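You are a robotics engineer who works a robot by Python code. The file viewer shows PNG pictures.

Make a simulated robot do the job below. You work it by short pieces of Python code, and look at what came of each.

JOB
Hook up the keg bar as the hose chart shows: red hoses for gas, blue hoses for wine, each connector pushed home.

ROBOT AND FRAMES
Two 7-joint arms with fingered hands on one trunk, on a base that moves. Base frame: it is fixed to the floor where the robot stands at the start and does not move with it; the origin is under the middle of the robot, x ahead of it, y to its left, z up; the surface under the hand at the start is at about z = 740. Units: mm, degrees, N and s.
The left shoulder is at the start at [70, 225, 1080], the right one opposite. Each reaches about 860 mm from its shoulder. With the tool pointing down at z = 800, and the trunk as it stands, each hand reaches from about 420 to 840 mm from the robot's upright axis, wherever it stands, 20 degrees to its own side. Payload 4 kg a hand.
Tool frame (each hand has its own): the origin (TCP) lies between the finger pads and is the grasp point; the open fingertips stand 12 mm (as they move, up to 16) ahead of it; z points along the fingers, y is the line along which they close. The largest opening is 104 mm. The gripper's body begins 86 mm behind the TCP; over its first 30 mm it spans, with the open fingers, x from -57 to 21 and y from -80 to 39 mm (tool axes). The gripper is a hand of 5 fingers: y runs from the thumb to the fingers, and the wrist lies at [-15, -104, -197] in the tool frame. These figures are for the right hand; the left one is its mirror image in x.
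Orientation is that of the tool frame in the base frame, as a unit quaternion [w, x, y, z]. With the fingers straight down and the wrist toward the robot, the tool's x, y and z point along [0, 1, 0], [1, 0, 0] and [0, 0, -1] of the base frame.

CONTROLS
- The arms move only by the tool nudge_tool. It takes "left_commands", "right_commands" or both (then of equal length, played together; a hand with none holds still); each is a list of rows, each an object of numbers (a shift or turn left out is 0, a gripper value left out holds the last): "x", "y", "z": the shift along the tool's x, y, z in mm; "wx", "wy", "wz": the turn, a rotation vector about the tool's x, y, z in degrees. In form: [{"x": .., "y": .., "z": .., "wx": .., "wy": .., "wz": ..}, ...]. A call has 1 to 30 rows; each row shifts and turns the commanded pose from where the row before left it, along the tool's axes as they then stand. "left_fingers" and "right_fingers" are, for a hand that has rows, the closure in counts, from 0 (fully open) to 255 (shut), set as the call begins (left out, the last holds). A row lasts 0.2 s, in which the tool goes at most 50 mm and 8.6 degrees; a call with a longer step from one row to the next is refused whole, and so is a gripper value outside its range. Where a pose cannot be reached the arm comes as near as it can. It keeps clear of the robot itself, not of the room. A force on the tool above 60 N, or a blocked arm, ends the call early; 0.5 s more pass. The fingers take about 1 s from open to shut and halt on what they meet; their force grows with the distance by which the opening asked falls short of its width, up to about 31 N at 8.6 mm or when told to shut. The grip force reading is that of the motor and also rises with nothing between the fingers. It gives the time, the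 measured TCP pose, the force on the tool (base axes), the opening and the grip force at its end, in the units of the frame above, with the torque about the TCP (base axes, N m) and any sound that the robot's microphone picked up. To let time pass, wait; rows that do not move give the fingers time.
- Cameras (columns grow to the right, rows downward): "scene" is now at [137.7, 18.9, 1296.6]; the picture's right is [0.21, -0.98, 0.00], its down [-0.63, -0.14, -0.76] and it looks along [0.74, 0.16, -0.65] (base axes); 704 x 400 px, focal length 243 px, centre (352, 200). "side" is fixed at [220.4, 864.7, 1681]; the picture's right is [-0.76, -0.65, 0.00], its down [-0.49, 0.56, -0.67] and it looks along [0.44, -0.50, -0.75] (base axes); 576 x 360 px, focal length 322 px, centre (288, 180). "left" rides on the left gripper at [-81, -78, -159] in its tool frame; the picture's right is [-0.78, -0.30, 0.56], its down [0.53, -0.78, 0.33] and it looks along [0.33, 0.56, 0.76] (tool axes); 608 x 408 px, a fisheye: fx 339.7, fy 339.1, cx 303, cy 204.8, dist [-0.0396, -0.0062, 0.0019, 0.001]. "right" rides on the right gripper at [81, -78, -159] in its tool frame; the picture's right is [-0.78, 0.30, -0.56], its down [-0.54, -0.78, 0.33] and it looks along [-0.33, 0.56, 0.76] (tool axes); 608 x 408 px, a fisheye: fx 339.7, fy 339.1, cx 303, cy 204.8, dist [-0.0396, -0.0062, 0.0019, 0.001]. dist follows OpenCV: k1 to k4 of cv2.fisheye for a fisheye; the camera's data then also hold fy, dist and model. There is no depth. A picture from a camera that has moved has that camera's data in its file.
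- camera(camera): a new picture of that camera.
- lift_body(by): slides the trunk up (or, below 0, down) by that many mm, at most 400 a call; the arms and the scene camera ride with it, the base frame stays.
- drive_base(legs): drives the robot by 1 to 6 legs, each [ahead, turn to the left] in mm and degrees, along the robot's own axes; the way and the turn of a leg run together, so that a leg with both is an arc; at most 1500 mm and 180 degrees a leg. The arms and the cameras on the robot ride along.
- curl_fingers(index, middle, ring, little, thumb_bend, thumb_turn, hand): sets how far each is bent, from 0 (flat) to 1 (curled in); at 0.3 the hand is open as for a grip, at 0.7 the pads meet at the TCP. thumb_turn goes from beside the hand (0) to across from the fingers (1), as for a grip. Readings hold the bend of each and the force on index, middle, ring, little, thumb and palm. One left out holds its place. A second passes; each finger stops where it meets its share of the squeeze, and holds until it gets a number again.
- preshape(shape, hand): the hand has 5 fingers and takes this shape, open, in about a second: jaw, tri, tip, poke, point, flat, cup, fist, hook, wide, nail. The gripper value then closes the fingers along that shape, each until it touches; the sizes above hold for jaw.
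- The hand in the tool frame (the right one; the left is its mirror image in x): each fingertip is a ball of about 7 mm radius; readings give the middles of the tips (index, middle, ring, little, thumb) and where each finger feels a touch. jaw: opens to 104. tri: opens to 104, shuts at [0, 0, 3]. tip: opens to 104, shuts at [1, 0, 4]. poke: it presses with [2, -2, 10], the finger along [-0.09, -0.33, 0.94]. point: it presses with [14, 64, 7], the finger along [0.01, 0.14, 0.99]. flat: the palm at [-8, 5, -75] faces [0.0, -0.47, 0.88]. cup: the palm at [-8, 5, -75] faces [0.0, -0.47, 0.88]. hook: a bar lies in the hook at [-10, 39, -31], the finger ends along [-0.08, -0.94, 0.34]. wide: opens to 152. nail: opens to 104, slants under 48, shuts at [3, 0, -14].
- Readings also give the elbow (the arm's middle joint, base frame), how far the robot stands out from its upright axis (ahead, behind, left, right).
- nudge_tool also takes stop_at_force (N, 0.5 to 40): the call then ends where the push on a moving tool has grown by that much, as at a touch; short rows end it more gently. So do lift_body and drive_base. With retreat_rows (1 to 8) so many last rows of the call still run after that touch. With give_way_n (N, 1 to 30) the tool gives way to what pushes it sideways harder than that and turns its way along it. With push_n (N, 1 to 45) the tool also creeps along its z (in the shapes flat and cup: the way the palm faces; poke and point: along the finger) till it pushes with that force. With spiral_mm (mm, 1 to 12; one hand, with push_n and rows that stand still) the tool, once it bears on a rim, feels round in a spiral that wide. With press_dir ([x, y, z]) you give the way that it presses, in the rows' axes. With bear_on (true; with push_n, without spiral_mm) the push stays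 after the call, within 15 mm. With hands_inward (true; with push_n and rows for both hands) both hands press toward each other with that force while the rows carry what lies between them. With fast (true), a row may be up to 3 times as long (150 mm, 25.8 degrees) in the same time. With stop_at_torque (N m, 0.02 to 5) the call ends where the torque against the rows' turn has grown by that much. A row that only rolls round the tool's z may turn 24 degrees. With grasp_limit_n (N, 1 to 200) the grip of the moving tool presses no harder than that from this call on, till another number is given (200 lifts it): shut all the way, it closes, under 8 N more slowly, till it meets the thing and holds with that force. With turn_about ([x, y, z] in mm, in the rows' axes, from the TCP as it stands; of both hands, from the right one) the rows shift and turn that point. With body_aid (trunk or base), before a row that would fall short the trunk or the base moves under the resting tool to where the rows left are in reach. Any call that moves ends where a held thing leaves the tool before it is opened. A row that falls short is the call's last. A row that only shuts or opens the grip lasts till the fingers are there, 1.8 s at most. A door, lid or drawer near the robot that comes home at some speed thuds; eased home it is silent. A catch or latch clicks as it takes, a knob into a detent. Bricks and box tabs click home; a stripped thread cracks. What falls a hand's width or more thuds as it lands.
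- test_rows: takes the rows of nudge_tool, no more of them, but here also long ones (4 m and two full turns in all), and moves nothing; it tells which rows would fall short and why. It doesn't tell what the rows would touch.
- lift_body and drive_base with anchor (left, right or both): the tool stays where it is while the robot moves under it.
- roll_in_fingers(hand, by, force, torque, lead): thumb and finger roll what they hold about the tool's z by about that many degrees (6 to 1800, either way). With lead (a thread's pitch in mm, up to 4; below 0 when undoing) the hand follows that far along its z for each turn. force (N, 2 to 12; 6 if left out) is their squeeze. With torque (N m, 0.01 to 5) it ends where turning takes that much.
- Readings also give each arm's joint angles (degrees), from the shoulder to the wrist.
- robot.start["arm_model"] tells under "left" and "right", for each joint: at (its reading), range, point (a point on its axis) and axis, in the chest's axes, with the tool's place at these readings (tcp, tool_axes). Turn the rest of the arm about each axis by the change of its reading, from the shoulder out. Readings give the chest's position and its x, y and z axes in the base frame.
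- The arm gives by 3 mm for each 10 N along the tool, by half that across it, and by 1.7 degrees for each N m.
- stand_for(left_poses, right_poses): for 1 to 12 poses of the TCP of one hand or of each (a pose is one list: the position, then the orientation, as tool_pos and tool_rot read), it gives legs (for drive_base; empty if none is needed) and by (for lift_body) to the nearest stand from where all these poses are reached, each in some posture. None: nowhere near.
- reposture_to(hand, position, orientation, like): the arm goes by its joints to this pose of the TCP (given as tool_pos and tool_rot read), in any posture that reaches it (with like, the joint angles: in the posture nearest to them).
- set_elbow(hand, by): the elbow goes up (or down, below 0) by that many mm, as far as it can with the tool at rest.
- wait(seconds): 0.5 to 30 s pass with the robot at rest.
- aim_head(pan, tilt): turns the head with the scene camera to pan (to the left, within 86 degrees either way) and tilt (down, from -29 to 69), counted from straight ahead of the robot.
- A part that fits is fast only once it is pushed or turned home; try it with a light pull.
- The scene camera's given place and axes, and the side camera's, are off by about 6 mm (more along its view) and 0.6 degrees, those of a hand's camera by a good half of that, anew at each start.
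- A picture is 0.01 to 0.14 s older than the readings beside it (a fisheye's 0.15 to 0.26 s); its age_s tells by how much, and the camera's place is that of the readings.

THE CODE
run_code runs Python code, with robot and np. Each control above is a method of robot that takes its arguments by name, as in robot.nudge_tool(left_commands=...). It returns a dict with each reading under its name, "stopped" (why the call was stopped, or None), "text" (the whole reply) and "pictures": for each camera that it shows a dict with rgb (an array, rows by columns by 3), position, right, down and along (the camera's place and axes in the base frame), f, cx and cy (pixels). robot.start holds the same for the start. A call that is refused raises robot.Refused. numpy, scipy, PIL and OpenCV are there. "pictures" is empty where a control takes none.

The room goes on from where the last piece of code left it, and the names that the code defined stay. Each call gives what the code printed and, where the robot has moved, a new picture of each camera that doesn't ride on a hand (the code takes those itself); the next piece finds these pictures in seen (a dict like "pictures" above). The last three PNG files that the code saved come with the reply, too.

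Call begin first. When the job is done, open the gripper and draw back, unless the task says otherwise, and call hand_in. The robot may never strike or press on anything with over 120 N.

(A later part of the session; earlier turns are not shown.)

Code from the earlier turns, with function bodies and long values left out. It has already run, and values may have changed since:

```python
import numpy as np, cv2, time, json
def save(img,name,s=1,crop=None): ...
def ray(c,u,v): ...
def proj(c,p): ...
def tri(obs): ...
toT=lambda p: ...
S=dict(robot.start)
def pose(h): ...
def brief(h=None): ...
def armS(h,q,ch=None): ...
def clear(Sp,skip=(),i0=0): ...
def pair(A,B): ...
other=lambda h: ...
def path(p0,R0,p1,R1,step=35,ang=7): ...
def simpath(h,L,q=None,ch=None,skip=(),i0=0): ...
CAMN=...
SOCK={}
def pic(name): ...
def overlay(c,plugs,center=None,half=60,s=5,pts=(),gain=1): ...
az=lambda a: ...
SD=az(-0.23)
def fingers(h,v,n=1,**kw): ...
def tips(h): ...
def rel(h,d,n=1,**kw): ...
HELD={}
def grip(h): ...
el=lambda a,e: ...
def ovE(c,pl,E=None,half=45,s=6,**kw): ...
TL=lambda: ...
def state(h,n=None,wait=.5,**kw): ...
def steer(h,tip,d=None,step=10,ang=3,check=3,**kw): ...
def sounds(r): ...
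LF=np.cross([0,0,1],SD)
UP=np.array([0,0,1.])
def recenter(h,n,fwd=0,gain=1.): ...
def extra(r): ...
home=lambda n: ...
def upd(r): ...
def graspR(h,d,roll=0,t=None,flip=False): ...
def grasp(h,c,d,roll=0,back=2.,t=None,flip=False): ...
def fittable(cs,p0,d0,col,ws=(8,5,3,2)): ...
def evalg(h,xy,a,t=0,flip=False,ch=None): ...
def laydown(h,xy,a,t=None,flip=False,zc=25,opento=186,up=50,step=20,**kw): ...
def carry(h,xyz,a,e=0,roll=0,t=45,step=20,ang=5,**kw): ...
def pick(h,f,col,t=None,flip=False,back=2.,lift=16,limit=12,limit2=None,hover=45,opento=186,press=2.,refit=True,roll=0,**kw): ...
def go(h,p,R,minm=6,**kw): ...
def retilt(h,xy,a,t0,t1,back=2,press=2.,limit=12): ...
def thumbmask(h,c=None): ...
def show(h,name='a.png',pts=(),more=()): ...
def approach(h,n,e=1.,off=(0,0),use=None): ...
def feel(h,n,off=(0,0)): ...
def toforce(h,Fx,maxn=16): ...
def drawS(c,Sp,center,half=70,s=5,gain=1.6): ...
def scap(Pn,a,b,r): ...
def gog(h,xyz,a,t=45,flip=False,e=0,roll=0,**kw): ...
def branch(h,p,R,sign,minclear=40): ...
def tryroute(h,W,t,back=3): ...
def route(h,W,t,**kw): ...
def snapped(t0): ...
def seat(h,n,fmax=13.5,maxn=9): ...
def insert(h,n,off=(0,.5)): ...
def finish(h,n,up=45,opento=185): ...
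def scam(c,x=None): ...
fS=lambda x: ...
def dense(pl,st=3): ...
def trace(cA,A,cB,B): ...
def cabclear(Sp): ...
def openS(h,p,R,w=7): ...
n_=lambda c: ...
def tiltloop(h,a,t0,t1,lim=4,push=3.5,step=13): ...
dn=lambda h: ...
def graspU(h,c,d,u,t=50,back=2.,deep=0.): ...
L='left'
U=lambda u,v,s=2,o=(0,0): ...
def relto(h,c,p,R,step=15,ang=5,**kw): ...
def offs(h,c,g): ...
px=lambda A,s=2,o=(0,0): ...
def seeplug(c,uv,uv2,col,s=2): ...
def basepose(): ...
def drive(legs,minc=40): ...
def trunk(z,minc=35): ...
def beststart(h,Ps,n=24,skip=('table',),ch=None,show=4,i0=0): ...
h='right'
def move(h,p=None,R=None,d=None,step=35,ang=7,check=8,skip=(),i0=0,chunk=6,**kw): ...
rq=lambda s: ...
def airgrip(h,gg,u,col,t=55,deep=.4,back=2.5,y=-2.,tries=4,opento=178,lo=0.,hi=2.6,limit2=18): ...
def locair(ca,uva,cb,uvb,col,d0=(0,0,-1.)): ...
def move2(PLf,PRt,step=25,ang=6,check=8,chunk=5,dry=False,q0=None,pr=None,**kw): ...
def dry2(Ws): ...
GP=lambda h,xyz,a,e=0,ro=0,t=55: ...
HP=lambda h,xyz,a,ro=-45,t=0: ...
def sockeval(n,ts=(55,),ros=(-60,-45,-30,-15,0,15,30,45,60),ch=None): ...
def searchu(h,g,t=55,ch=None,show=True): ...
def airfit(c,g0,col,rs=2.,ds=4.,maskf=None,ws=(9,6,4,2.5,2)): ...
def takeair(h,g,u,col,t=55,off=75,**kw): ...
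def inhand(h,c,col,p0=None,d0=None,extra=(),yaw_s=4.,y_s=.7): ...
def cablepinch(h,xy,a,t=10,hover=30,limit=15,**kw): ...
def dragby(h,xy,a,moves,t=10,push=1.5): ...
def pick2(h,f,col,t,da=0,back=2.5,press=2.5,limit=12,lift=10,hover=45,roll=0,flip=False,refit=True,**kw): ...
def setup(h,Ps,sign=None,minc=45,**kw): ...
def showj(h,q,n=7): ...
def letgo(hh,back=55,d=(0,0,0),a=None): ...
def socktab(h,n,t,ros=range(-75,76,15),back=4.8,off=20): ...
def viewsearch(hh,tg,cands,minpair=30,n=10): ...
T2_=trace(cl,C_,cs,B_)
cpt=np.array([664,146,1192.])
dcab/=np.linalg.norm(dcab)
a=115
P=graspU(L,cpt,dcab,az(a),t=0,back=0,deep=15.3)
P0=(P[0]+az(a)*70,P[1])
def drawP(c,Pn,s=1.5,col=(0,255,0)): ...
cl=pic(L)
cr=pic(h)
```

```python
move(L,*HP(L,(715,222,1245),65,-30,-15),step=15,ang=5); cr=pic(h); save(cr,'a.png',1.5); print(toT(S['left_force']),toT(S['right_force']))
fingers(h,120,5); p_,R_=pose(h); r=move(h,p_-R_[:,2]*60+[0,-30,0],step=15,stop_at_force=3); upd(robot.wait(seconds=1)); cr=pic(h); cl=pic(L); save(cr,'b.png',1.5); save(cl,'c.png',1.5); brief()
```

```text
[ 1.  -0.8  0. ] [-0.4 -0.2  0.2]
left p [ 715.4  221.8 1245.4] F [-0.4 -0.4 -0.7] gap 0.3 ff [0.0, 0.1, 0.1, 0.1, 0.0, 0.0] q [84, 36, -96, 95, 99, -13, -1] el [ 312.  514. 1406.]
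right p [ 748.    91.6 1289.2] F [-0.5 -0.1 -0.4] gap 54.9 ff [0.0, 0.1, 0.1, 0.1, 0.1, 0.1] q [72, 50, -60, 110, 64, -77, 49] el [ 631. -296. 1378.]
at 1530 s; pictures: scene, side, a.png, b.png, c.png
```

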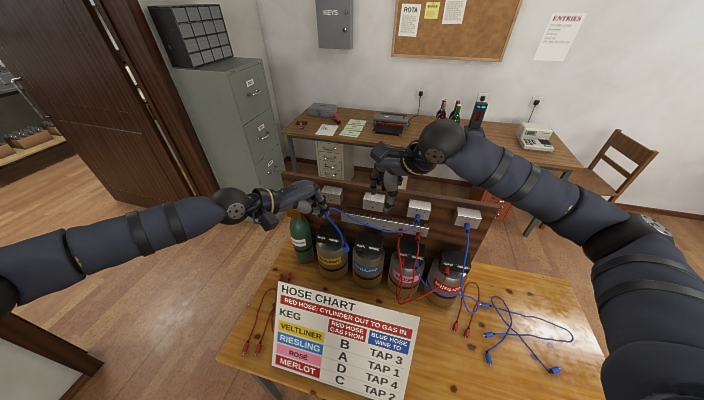

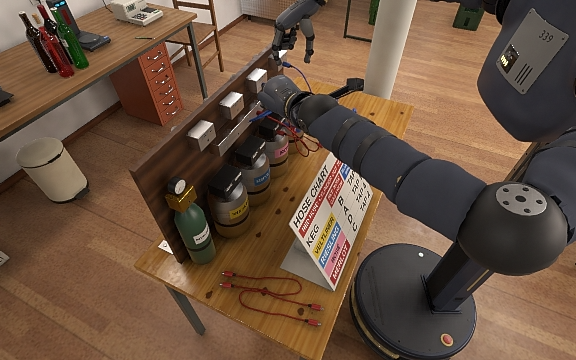

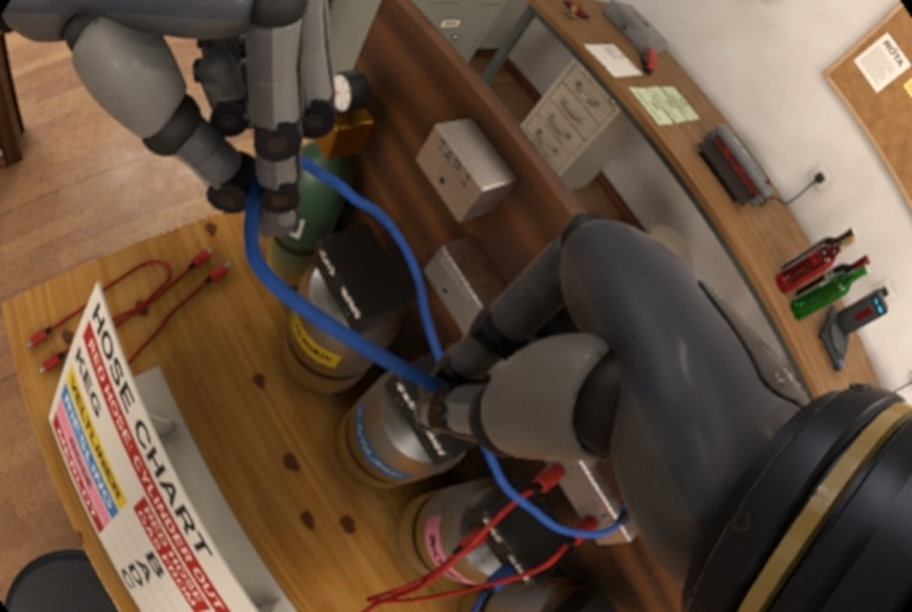

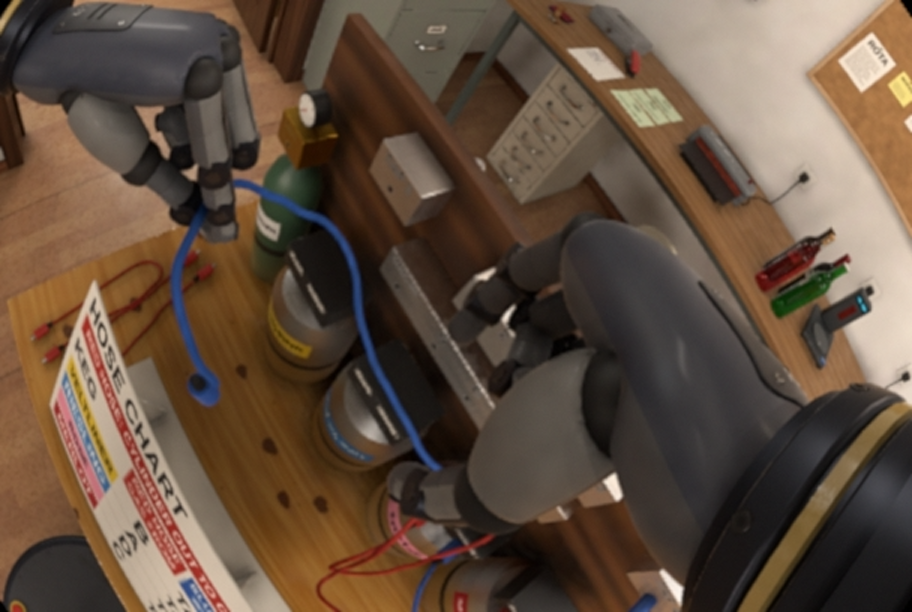

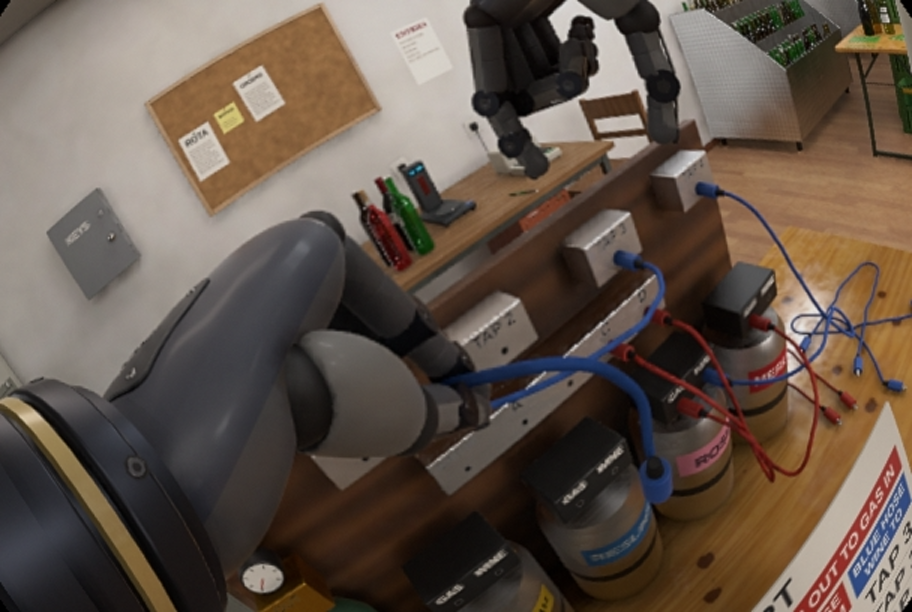

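```python
move(h,d=(-10,-70,-20)); move(L,*HP(L,(730,205,1285),50,-35,0),step=15); upd(robot.wait(seconds=1.5)); cr=pic(h); cl=pic(L); save(cr,'b.png',1.5); save(cl,'c.png',1.5)
```

```text
at 1537 s; pictures: scene, side, b.png, c.png
```

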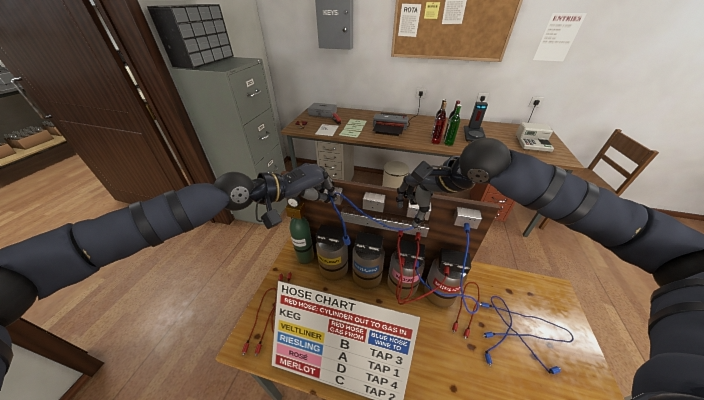

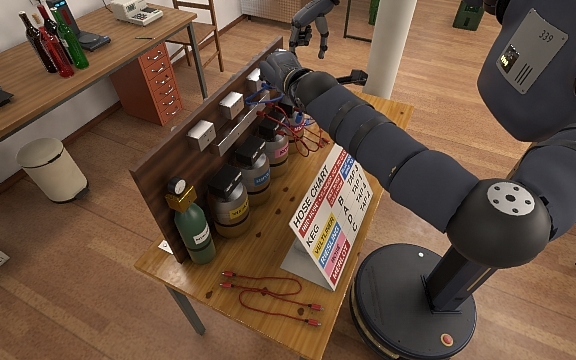

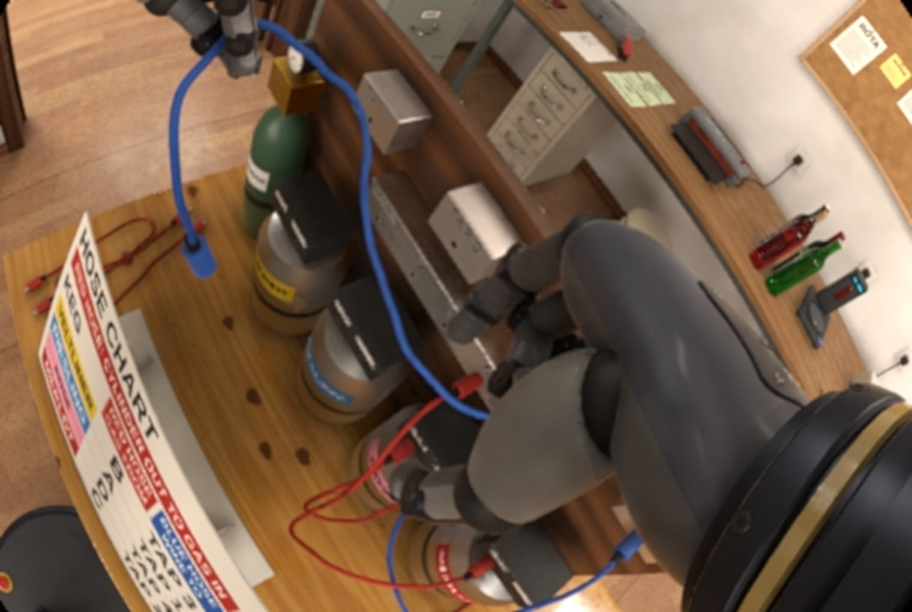

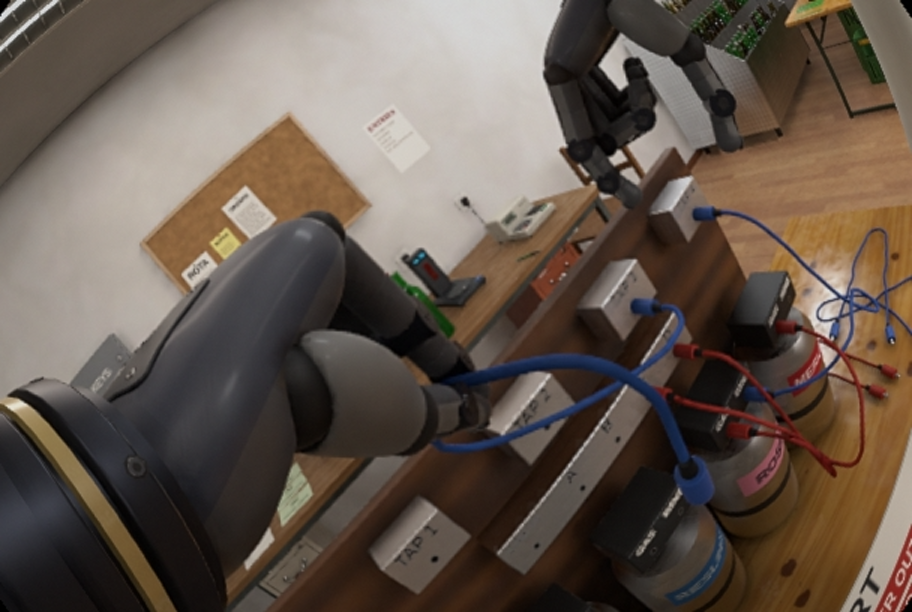

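```python
pa,_=tri([(cr,*U(193,243,1.5)),(cl,*U(688,466,1.5))]); pb,_=tri([(cr,*U(205,271,1.5)),(cl,*U(699,494,1.5))]); d0=(pb-pa)/np.linalg.norm(pb-pa); print(pa,pb,d0)
g=locair(cr,U(199,257,1.5),cl,U(694,481,1.5),'blue' if 'blue' in str(HELD[h]['col']) else HELD[h]['col'],d0); print(HELD[h]['col'])
o=searchu(h,g,t=40)
```

```text
[ 691.7  165.4 1193.8] [ 699.1  163.5 1160.8] [ 0.2 -0.1 -1. ]
tri [ 695.3  164.7 1177.6] [1.2, 1.2] fit [ 696.3  165.3 1178.2] [ 0.2 -0.1 -1. ] 0.1 42
b
39 u az -45 el 12 pair,clear,score,cab (40, 142, 40, 243, [51, 49, -60, 104, 79, -39, 32])
38 u az -30 el 13 pair,clear,score,cab (32, 136, 45, 246, [55, 43, -58, 92, 97, -52, 7])
30 u az -60 el 10 pair,clear,score,cab (51, 152, 31, 239, [50, 52, -66, 113, 45, -34, 71])
27 u az -15 el 14 pair,clear,score,cab (23, 129, 45, 252, [60, 36, -59, 79, 105, -68, -8])
23 u az -75 el 7 pair,clear,score,cab (60, 165, 24, 238, [32, 45, -49, 120, 19, -48, 87])
22 u az -119 el -3 pair,clear,score,cab (62, 166, 24, 239, [17, 17, -48, 120, -37, -83, 114])
at 1537 s; pictures: none, as the robot has not moved
```

```python
ok=takeair(h,g,az(-45),'b',t=40); print(ok); brief()
```

```text
near [ 696.7  163.6 1176.7] [ 0.2 -0.  -1. ] 0.18 66
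tri [ 697.2  159.  1182.3] [0.2, 0.2] shift [ 0.5 -4.6  5.6]
   0.12 68 {'t': 38.4, 'yaw': 1.5, 'ahead': -1.2, 'deep': 2.0, 'y': -1.0}
   0.12 66 {'t': 38.7, 'yaw': 1.4, 'ahead': 0.7, 'deep': 1.0, 'y': -1.5}
   0.14 66 {'t': 39.0, 'yaw': 1.8, 'ahead': 2.2, 'deep': 0.7, 'y': -1.5}
relocate: too few 0
inhand n 28 rms 0.13 b 0.26 t 39.2 yaw 2.0 ahead 5.4 deep -2.0 az -5.8 el -75.1 gap 11.4
right t 1552.6 gap 11.4 [10.0, 0.1, 0.1, 0.0, 10.4, 0.1] tips [[0.4, 13.4, 4.0], [-8.2, -3.3, -59.0], [-0.7, -11.1, 3.0]] touch [[2.2, 9.0, 5.3], None, None, None, [0.9, -6.6, 3.5]]
   0.13 66 {'t': 38.9, 'yaw': 1.7, 'ahead': 1.7, 'deep': 0.2, 'y': -0.7}
   0.12 67 {'t': 39.1, 'yaw': 1.9, 'ahead': 1.3, 'deep': 1.4, 'y': -1.8}
relocate: too few 0
inhand n 31 rms 0.15 b 0.17 t 38.4 yaw 0.8 ahead 5.2 deep 0.3 az -12.0 el -75.3 gap 9.9
right t 1560.6 gap 9.9 [11.2, 0.0, 0.0, 0.1, 11.3, 0.0] tips [[0.9, 11.2, 4.6], [-8.9, -2.5, -59.3], [-0.2, -14.0, 2.7]] touch [[0.5, 6.8, 3.2], None, None, None, [1.2, -9.3, 3.5]]
True
left p [ 729.3  205.4 1285.9] F [ 0.4  0.1 -0.4] gap 0.3 ff [0.0, 0.0, 0.0, 0.1, 0.0, 0.0] q [82, 34, -88, 94, 101, -17, -19] el [ 322.  505. 1400.]
right p [ 698.9  162.3 1186.5] F [-0.6 -0.3 -0.2] gap 9.6 ff [16.4, 0.0, 0.0, 0.0, 16.4, 0.1] q [50, 49, -60, 104, 79, -37, 33] el [ 596. -310. 1300.]
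at 1561 s; pictures: scene, side, a.png
```

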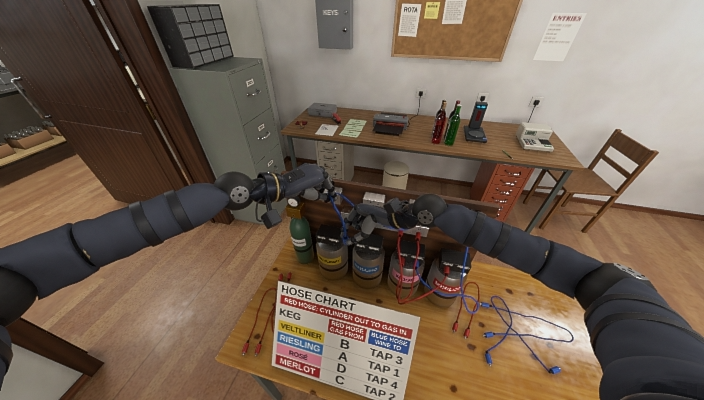

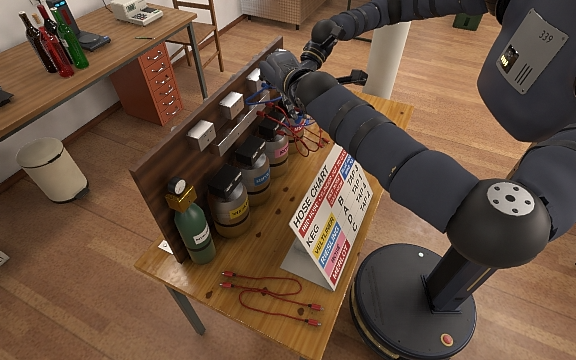

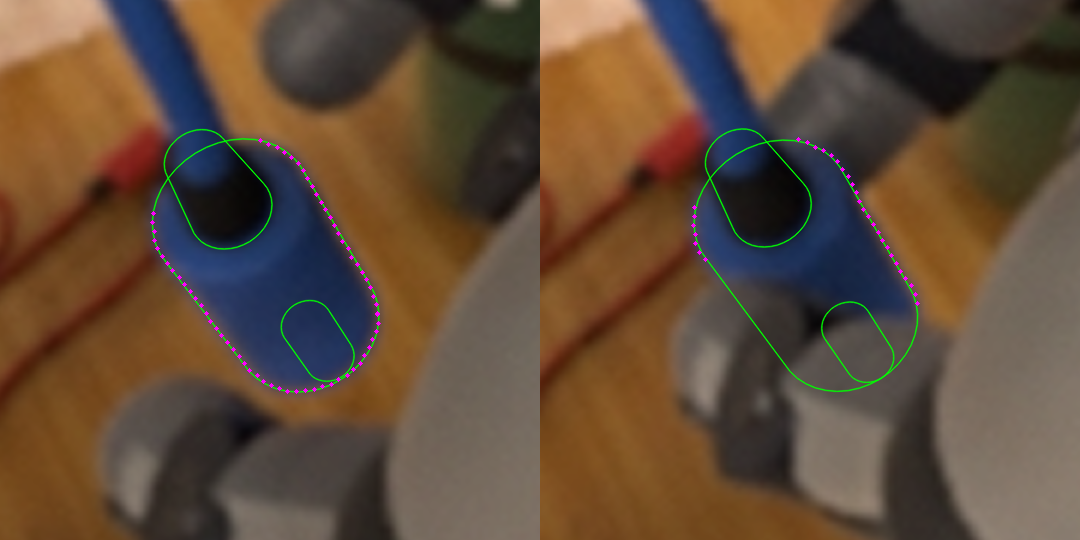

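```python
fingers(L,110,4); p_,R_=pose(L)
r=move(L,p_+[0,0,-12]-R_[:,1]*6,step=20,stop_at_force=3,check=None); r=move(L,pose(L)[0]-R_[:,2]*45+[0,35,0],step=20,stop_at_force=3,check=None); print(r['stopped'],toT(S['left_force']))
H=state(h,wait=0); save(H['cam'],'b.png',1.5)
W_=[((745,215,1110),-10,-45,-5),((795,252,1010),0,-12,8),((808,256,968),0,0,10)]
print(tryroute(h,W_+[((833,256,961),0,1,10)],39,back=5))
```

```text
None [-0.6 -0.3 -0.6]
relocate: too few 0
inhand n 26 rms 0.18 b 0.38 t 39.8 yaw 1.0 ahead 7.0 deep -0.3 az -7.5 el -76.3 gap 8.2
((745, 215, 1110), -10, -45, -5) True (100.8, 'taps', 7) self 177 pair 79 mg 43 [ 63.  30. -71.  81.  77. -50.  -7.]
((795, 252, 1010), 0, -12, 8) True (61.8, 'heads', 2) self 146 pair 66 mg 39 [ 62.  16. -85.  64.  49. -41. -17.]
((808, 256, 968), 0, 0, 10) True (28.2, 'chart', 18) self 127 pair 91 mg 34 [ 57.  11. -88.  57.  26. -36.  -6.]
((833, 256, 961), 0, 1, 10) True (16.0, 'heads', 6) self 123 pair 123 mg 31 [ 58.   8. -89.  49.  29. -31. -10.]
True
at 1568 s; pictures: scene, side, b.png
```

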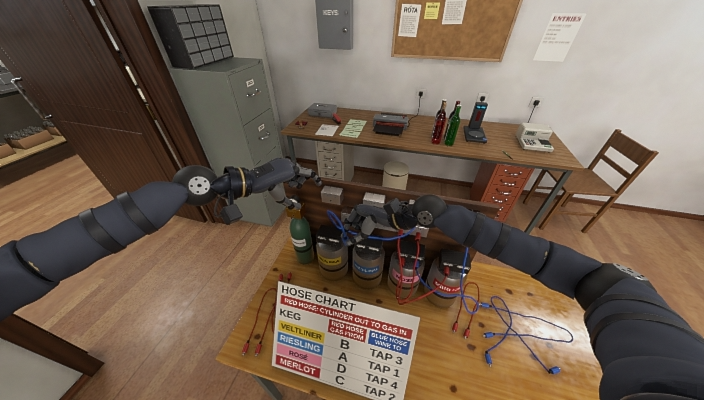

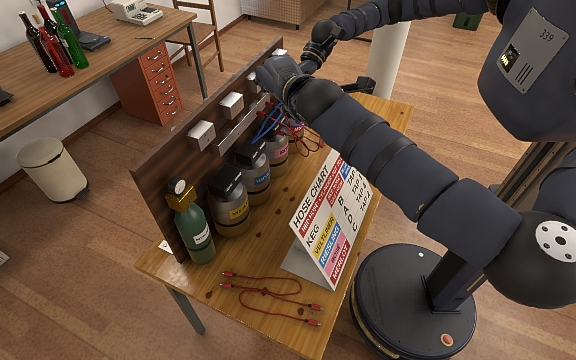

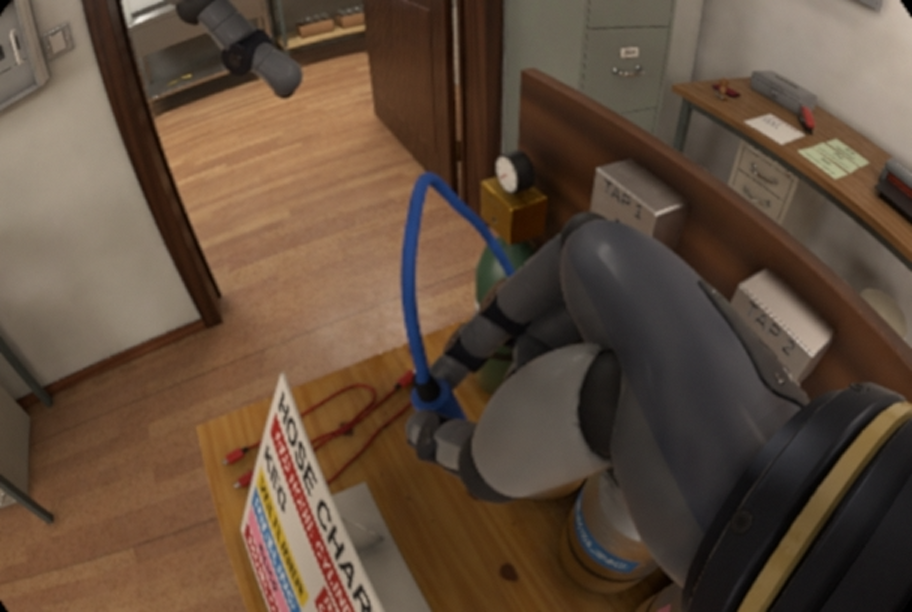

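```python
route(h,[W_[0],((792,252,1008),0,-12,8),((803,256,970),0,0,10)],39,step=25,ang=6); H=state(h,'W1'); show(h,pts=[SOCK['W1']]); save(H['cam'],'b.png',1.5)
```

```text
at [ 743.  213. 1114.] gap 8.2 ff 16.5 q [62, 30, -70, 80, 76, -51, -7] (183.1, 'taps', 20)
at [ 788.  255. 1012.] gap 8.2 ff 16.5 q [62, 16, -85, 64, 49, -41, -18] (167.3, 'taps', 20)
at [801. 256. 973.] gap 8.2 ff 16.7 q [57, 12, -86, 59, 25, -37, -6] (117.2, 'chart', 20)
relocate: too few 1
inhand n 27 rms 0.17 b 0.47 t 37.9 yaw 1.4 ahead 7.6 deep -0.3 az 1.4 el 0.8 gap 8.2
   tip-sock: along -14.6 left -0.9 up 9.1 reloc [0. 0. 0.] F [ 0.8  0.1 -0.3] ff 16.8
at 1574 s; pictures: scene, side, a.png, b.png
```

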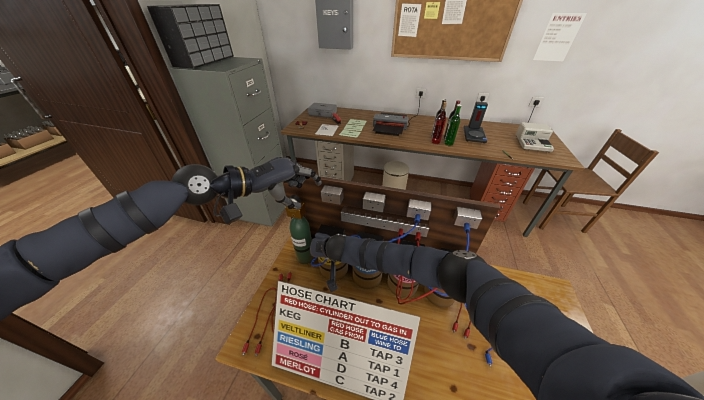

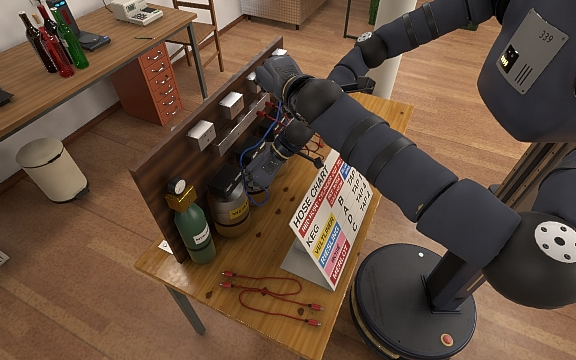

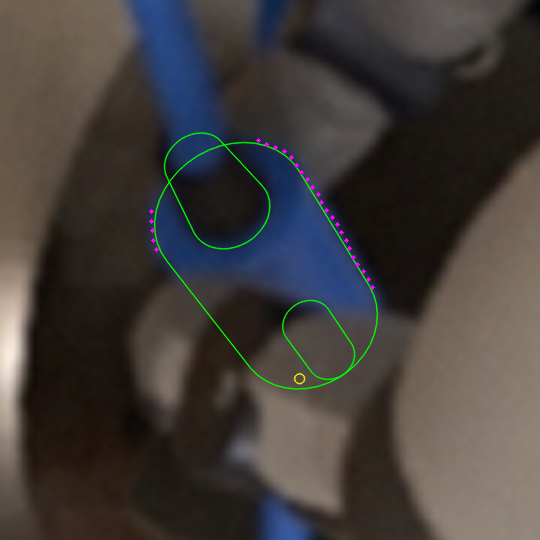

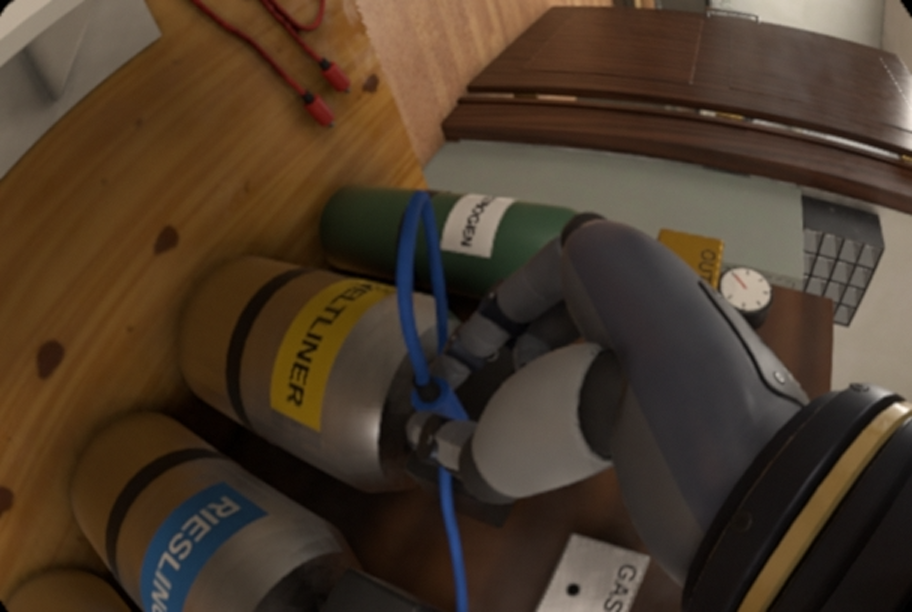

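```python
move(L,*HP(L,(760,420,1180),45,-40,20),step=45); cl=pic(L); save(cl,'a.png',1.5); save(overlay(cl,[(H['p'],H['dw'])],half=70,s=6,gain=1.8,pts=[SOCK['W1']]),'b.png'); s=pic('side'); save(overlay(s,[(H['p'],H['dw'])],half=45,s=9,gain=1.5,pts=[SOCK['W1']]),'c.png'); grip(h)
```

```text
right t 1576.0 gap 8.2 [16.8, 0.0, 0.0, 0.0, 16.8, 0.1] tips [[1.2, 11.4, 3.7], [-8.9, -2.5, -59.3], [0.1, -12.9, 2.7]] touch [[0.9, 7.1, 3.7], None, None, None, [-0.1, -9.5, 2.8]]
at 1576 s; pictures: scene, side, a.png, b.png, c.png
```

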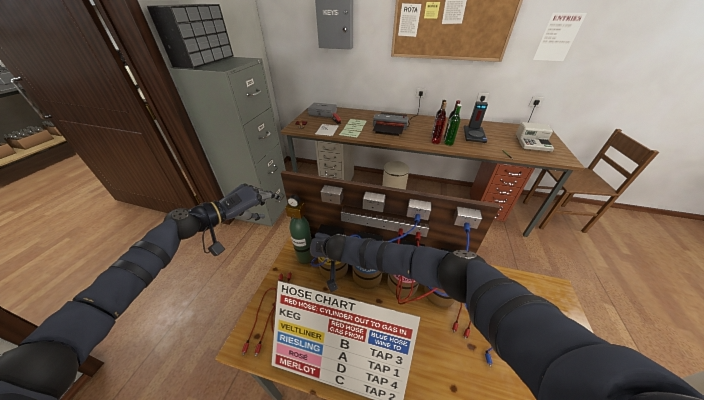

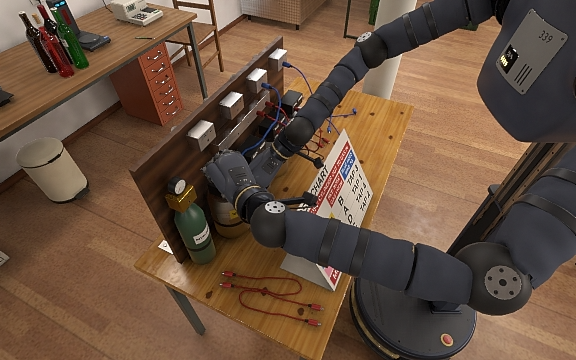

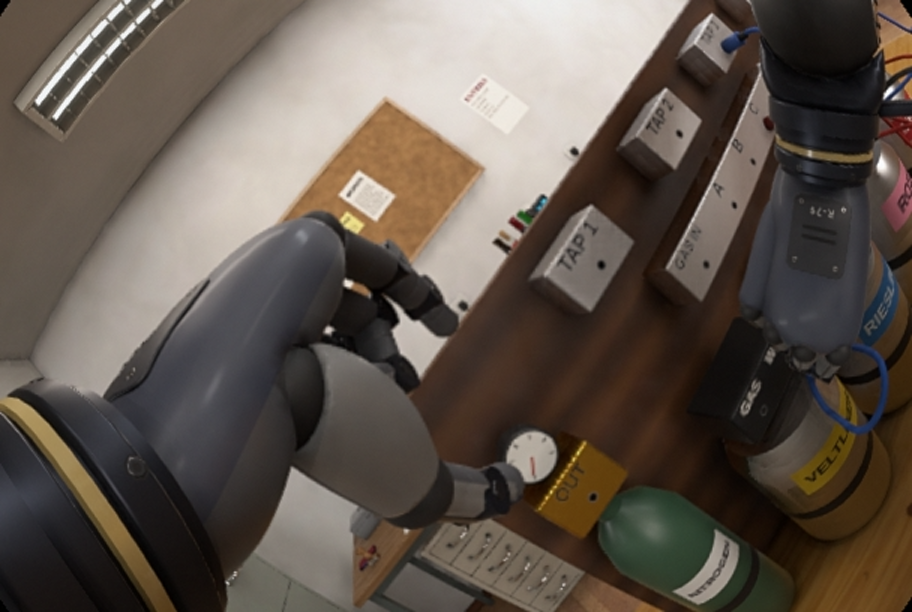

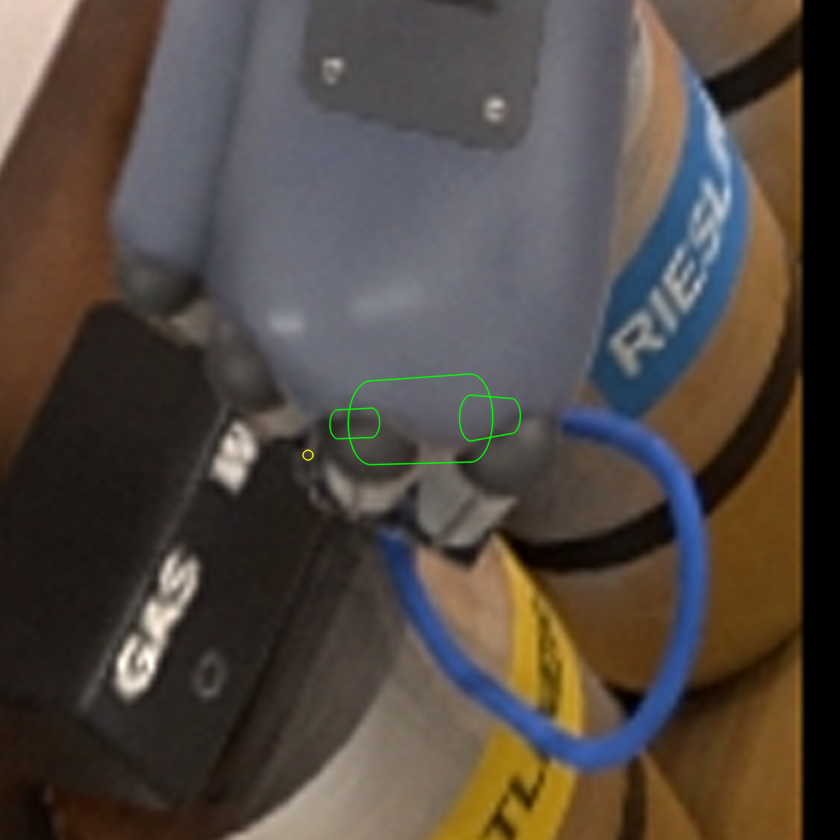

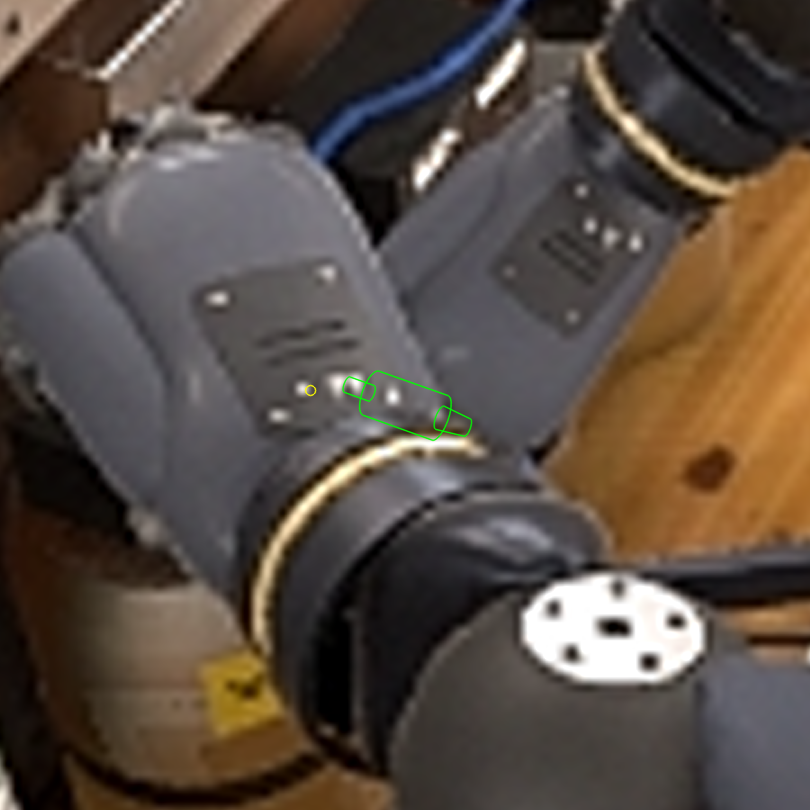

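```python
cr=H['cam']
A_=[U(u,v,1.5) for u,v in [(425,380),(412,330),(405,270),(410,215),(422,195),(432,215),(440,270),(443,330),(440,355)]]
C_=[U(u,v,1.5) for u,v in [(850,348),(862,349),(880,358),(887,380),(883,410),(868,429),(850,425),(825,405),(812,382)]]
print(trace(cl,C_,cr,A_).round()[::2]); print(H['p'],H['tip'],tips(h)[[0,4]])
for u,v in [(445,470),(450,510),(460,560),(464,608)]:
    o_,d_=ray(cr,*U(u,v,1.5)); print([(o_+d_*(x-o_[0])/d_[0]).round() for x in(820,835,850)])
```

```text
[[774. 258. 971.]
 [761. 260. 972.]
 [750. 265. 973.]
 [741. 269. 972.]
 [736. 277. 970.]
 [733. 284. 968.]
 [731. 292. 968.]
 [733. 297. 964.]
 [738. 302. 960.]
 [744. 307. 955.]
 [753. 307. 956.]
 [764. 305. 955.]
 [775. 301. 956.]
 [786. 296. 956.]
 [796. 290. 957.]
 [805. 282. 957.]]
[809.5 255.  969.9] [831.2 255.5 970.1] [[802.2 266.  967. ]
 [802.3 242.3 972.5]]
[array([820., 235., 979.]), array([835., 238., 973.]), array([850., 241., 966.])]
[array([820., 220., 989.]), array([835., 222., 983.]), array([850., 225., 977.])]
[array([ 820.,  204., 1002.]), array([835., 204., 997.]), array([850., 205., 993.])]
[array([ 820.,  187., 1012.]), array([ 835.,  187., 1008.]), array([ 850.,  186., 1004.])]
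at 1576 s; pictures: none, as the robot has not moved
```

```python
tg=np.array([828,256,963.])
cands=[((x,y,z,a,ro,t),HP(L,(x,y,z),a,ro,t)) for x in(740,780,820) for y in(330,370,410) for z in(900,950,1000,1050) for a in(-60,-30,0,30) for ro in(-90,-60,-35) for t in(0,25,50)]
def vs2(hh,tg,cands,pref,minpair=25,n=8,minc=20):
    out=[]; AO=armS(other(hh),S[other(hh)+'_joint angles'])[:-3]
    for lab,P in cands:
        cp_=P[0]+P[1]@CAMN[hh][0]; C=P[1]@CAMN[hh][1]; v=C.T@(tg-cp_); d=np.linalg.norm(v); th=np.arccos(v[2]/d); uv=np.array([303,205])+340*th*v[:2]/np.linalg.norm(v[:2]); w=(tg-cp_)/d
        if not(20<uv[0]<590 and 20<uv[1]<390): continue
        A=openS(hh,*P,w=20); B=A[:18]; s_=(B[:,:3]-cp_)@w; occ=(np.linalg.norm(B[:,:3]-cp_-s_[:,None]*w,axis=1)-B[:,3]).min()
        if occ<10: continue
        cl_=clear(A)[0]; pc=pair(A,AO)
        if cl_<minc or pc<minpair: continue
        out.append((d*.15+np.degrees(np.arccos(w@pref)),lab,P,round(d),uv.round(),round(cl_),round(pc),w.round(2)))
    out.sort(key=lambda o:o[0]); res=[]
    for o in out[:60]:
        s=simpath(hh,path(*pose(hh),*o[2]))
        if s['ok'] and s['margin']>8 and s['clear'][0]>minc and s['pair']>minpair: res.append(o); print(o[1],o[3:],s['margin'])
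        if len(res)>=n: break
    return res
res=vs2(L,tg,cands,el(-80,-10))
```

```text
at 1576 s; pictures: none, as the robot has not moved
```

```python
carry(h,(803,256,985),0,0,18,t=38,i0=2); H=state(h,'W1',wait=0)
steer(h,SOCK['W1']-5*SD+UP*22,el(-.23,0)); H=state(h,'W1',wait=0); save(H['cam'],'c.png',1.5)
steer(h,SOCK['W1']-5*SD+UP*1,el(-.23,1),step=6); H=state(h,'W1'); show(h,pts=[SOCK['W1']]); save(H['cam'],'b.png',1.5)
```

```text
at [797. 255. 987.] gap 8.2 ff 16.9 q [62, 8, -90, 57, 34, -46, -12] (141.9, 'chart', 20)
inhand n 26 rms 0.16 b 0.49 t 38.1 yaw 1.3 ahead 7.7 deep -0.4 az 1.5 el 0.1 gap 8.2
   tip-sock: along -17.0 left -0.8 up 23.5 reloc [-0.   0.2 -0.5] F [ 0.3 -0.6 -0.2] ff 16.9
inhand n 26 rms 0.25 b 0.66 t 38.2 yaw 1.3 ahead 7.8 deep -0.4 az -0.4 el -0.1 gap 8.2
   tip-sock: along -6.4 left -0.2 up 21.8 reloc [-1.1 -0.8 -0.2] F [ 0.6 -1.1 -1.4] ff 16.8
relocate: too few 0
inhand n 27 rms 0.16 b 0.58 t 36.9 yaw 0.4 ahead 7.5 deep -0.5 az -0.9 el 2.2 gap 8.0
   tip-sock: along -3.6 left 0.3 up 2.5 reloc [0. 0. 0.] F [-0.1 -1.   0.2] ff 16.4
at 1579 s; pictures: scene, side, c.png, a.png, b.png
```

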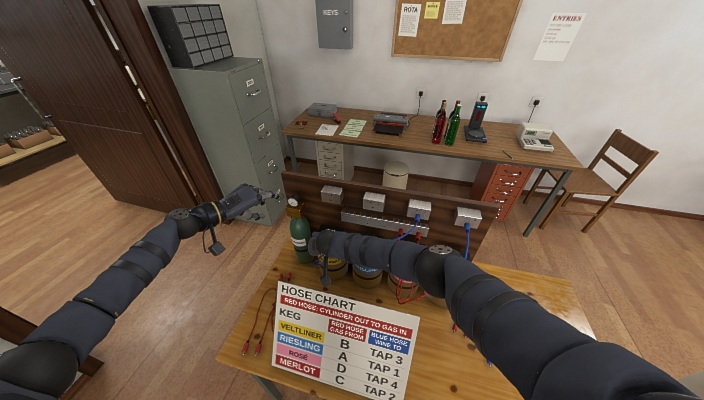

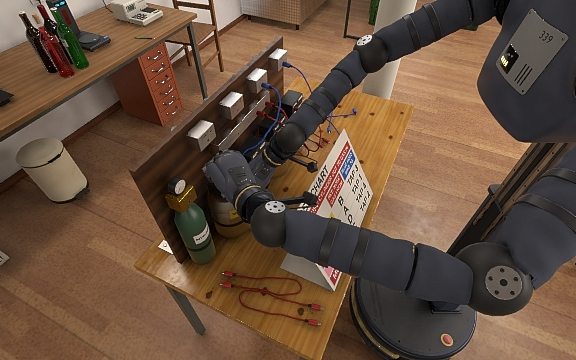

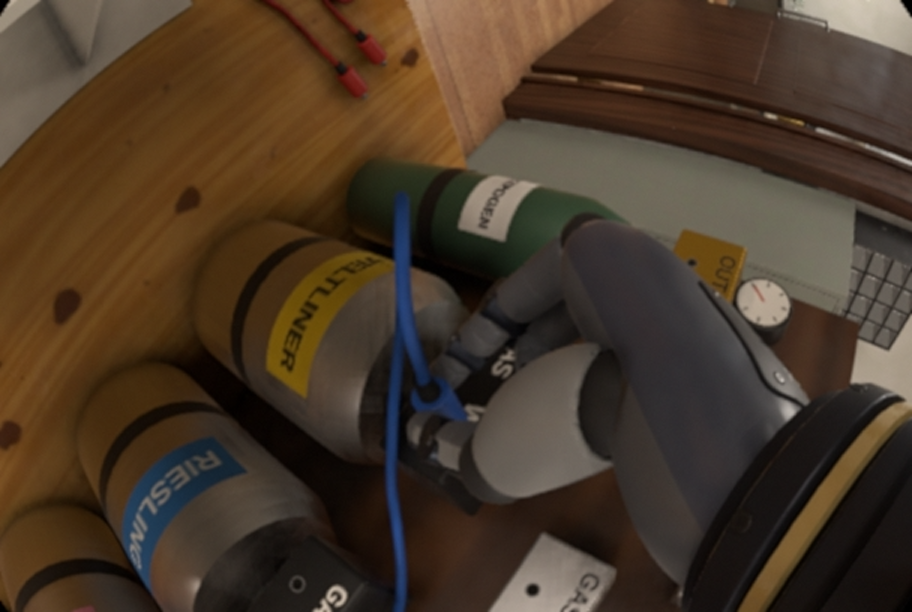

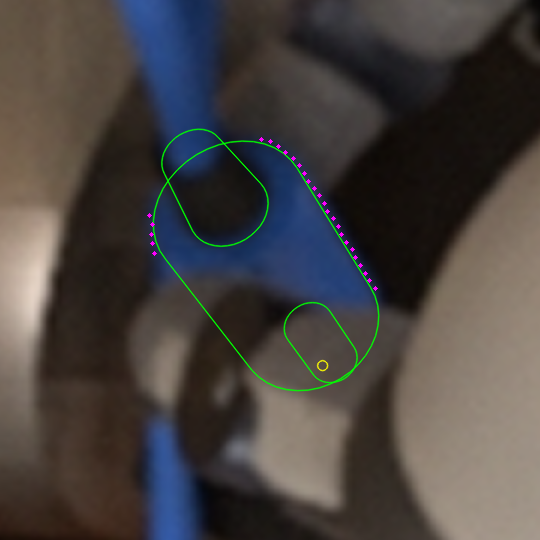

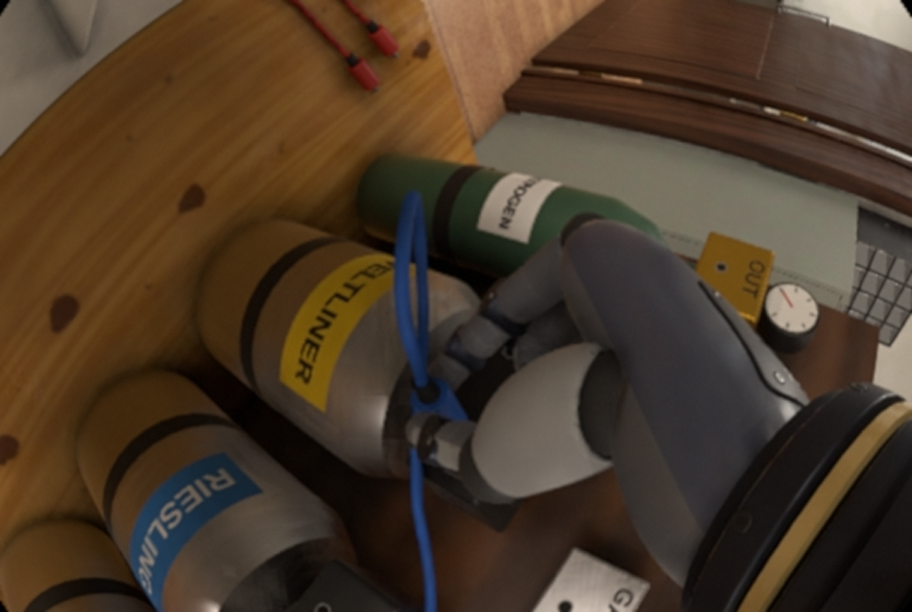

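```python
ok=insert(h,'W1'); grip(h)
```

```text
relocate: too few 0
inhand n 27 rms 0.13 b 0.58 t 37.1 yaw 0.5 ahead 7.5 deep -0.5 az -0.9 el 1.9 gap 8.0
   tip-sock: along -4.2 left -0.1 up -0.7 reloc [0. 0. 0.] F [-0.4  0.3 -1. ] ff 16.4
   clearance at home (12.9, 'heads', 6)
   feel: stopped in row 11 (r [-1.8  0.3  0.4]
relocate: too few 0
inhand n 29 rms 0.28 b 0.64 t 38.5 yaw -0.7 ahead 7.6 deep -0.4 az -2.5 el 1.0 gap 8.6
   tip-sock: along 2.1 left -1.1 up -0.2 reloc [0. 0. 0.] F [-2.7  1.1 -0.6] ff 17.8
   off 1.1 -0.5 fw 3.5
relocate: too few 0
inhand n 30 rms 0.26 b 0.72 t 38.8 yaw -0.2 ahead 6.5 deep -0.4 az -2.1 el 0.3 gap 8.6
   tip-sock: along 1.4 left -1.8 up 0.8 reloc [0. 0. 0.] F [-6.9  1.   0.7] ff 18.6
   off 0.9 -0.1 fw 3.2
relocate: too few 0
inhand n 28 rms 0.20 b 0.63 t 39.9 yaw 0.7 ahead 7.2 deep -0.6 az -1.5 el -1.0 gap 8.7
   tip-sock: along 2.3 left -0.4 up -1.1 reloc [0. 0. 0.] F [-10.6   0.7  -0.5] ff 18.5
   off 0.6 0.5 fw 1.8
relocate: too few 0
inhand n 28 rms 0.17 b 0.63 t 39.8 yaw 0.5 ahead 7.0 deep -0.7 az -1.6 el -0.9 gap 8.7
   tip-sock: along 2.2 left -0.2 up -1.9 reloc [0. 0. 0.] F [-13.1  -0.5   0.5] ff 18.5
   off 0.7 0.4 fw 0.8
relocate: too few 0
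inhand n 28 rms 0.16 b 0.77 t 39.5 yaw 0.8 ahead 7.4 deep -0.7 az -1.2 el -0.9 gap 8.7
   tip-sock: along 2.5 left -0.4 up -1.5 reloc [0. 0. 0.] F [-13.3  -0.6   0.2] ff 18.9
   off 0.5 0.4 fw 1.0
relocate: too few 0
inhand n 29 rms 0.18 b 0.43 t 37.1 yaw -1.1 ahead 5.5 deep 0.8 az -2.4 el 2.1 gap 9.8
   tip-sock: along 0.4 left -1.5 up 0.3 reloc [0. 0. 0.] F [-14.6  -0.   -0.6] ff 18.8
   off 1.0 -1.0 fw 0.6
relocate: too few 0
inhand n 29 rms 0.23 b 0.51 t 37.5 yaw -0.6 ahead 5.1 deep 1.2 az -2.0 el 1.5 gap 9.8
   tip-sock: along -0.3 left -2.0 up 0.7 reloc [0. 0. 0.] F [-14.5   0.2  -0.1] ff 19.4
   off 0.8 -0.7 fw 0.9
relocate: too few 0
inhand n 28 rms 0.28 b 0.69 t 38.9 yaw 1.4 ahead 5.0 deep 1.0 az -0.2 el -0.3 gap 10.1
   tip-sock: along 0.5 left -1.3 up 0.5 reloc [0. 0. 0.] F [-16.6   0.    0. ] ff 20.1
   off 0.0 0.2 fw 0.2
relocate: too few 0
inhand n 26 rms 0.28 b 0.74 t 40.1 yaw 1.2 ahead 4.8 deep 0.8 az -0.8 el -1.4 gap 10.2
   tip-sock: along 0.6 left -1.0 up 0.9 reloc [0. 0. 0.] F [-17.6   0.7   0.1] ff 20.0
   off 0.3 0.6 fw 0.0
relocate: too few 0
inhand n 28 rms 0.18 b 0.66 t 37.7 yaw 0.7 ahead 5.2 deep 0.9 az -0.5 el 1.1 gap 10.2
   tip-sock: along 0.5 left -1.1 up 0.7 reloc [0. 0. 0.] F [-16.7  -0.8   0.3] ff 19.5
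snapped False
right t 1595.4 gap 10.2 [19.5, 0.0, 0.0, 0.0, 20.6, 0.0] tips [[1.7, 9.2, 3.6], [-8.9, -2.5, -59.3], [1.2, -14.2, 1.7]] touch [[1.2, 6.1, 3.8], None, None, None, [0.6, -9.6, 3.1]]
at 1595 s; pictures: scene, side, a.png
```

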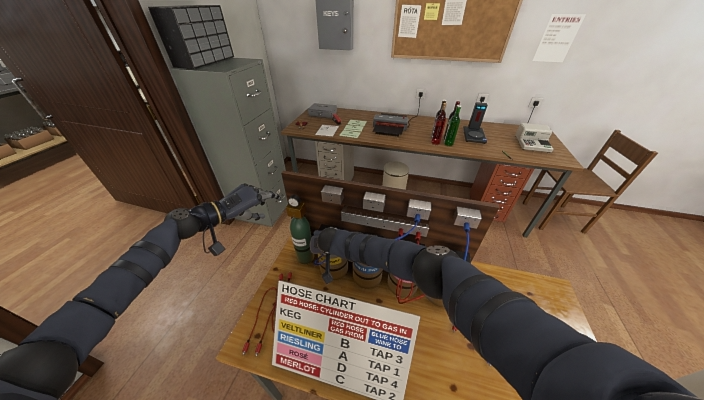

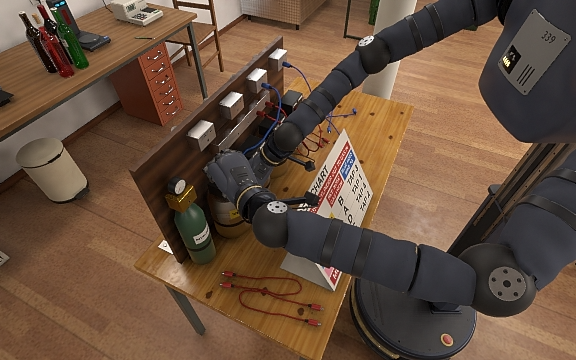

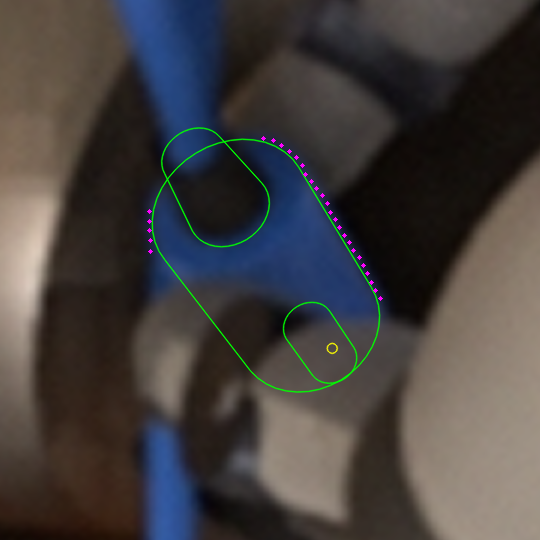

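```python
rel(h,-SD*12,4); H=state(h,'W1'); steer(h,SOCK['W1']-6*SD+UP*22+LF*-4,el(-.23,1)); H=state(h,'W1'); c=H['cam']
save(np.hstack([overlay(c,[(H['p'],H['dw'])],center=SOCK[n],half=30,s=7,pts=[SOCK[n]],gain=2) for n in('W1','W2','G2','IN','OUT')]),'a.png'); save(c,'b.png',1.5)
```

```text
relocate: too few 1
inhand n 26 rms 0.19 b 0.19 t 42.8 yaw 19.5 ahead 1.8 deep 1.5 az 15.6 el -8.9 gap 8.2
   tip-sock: along -0.7 left 0.6 up 0.5 reloc [0. 0. 0.] F [-1.4 -1.4  1. ] ff 17.1
inhand n 28 rms 0.23 b 0.54 t 46.8 yaw 0.9 ahead 6.4 deep -0.7 az -19.1 el 2.5 gap 8.1
   tip-sock: along -6.5 left -14.0 up 16.8 reloc [-0.  -1.5  1.2] F [ 1.1  0.4 -0.1] ff 17.3
at 1600 s; pictures: scene, side, b.png
```

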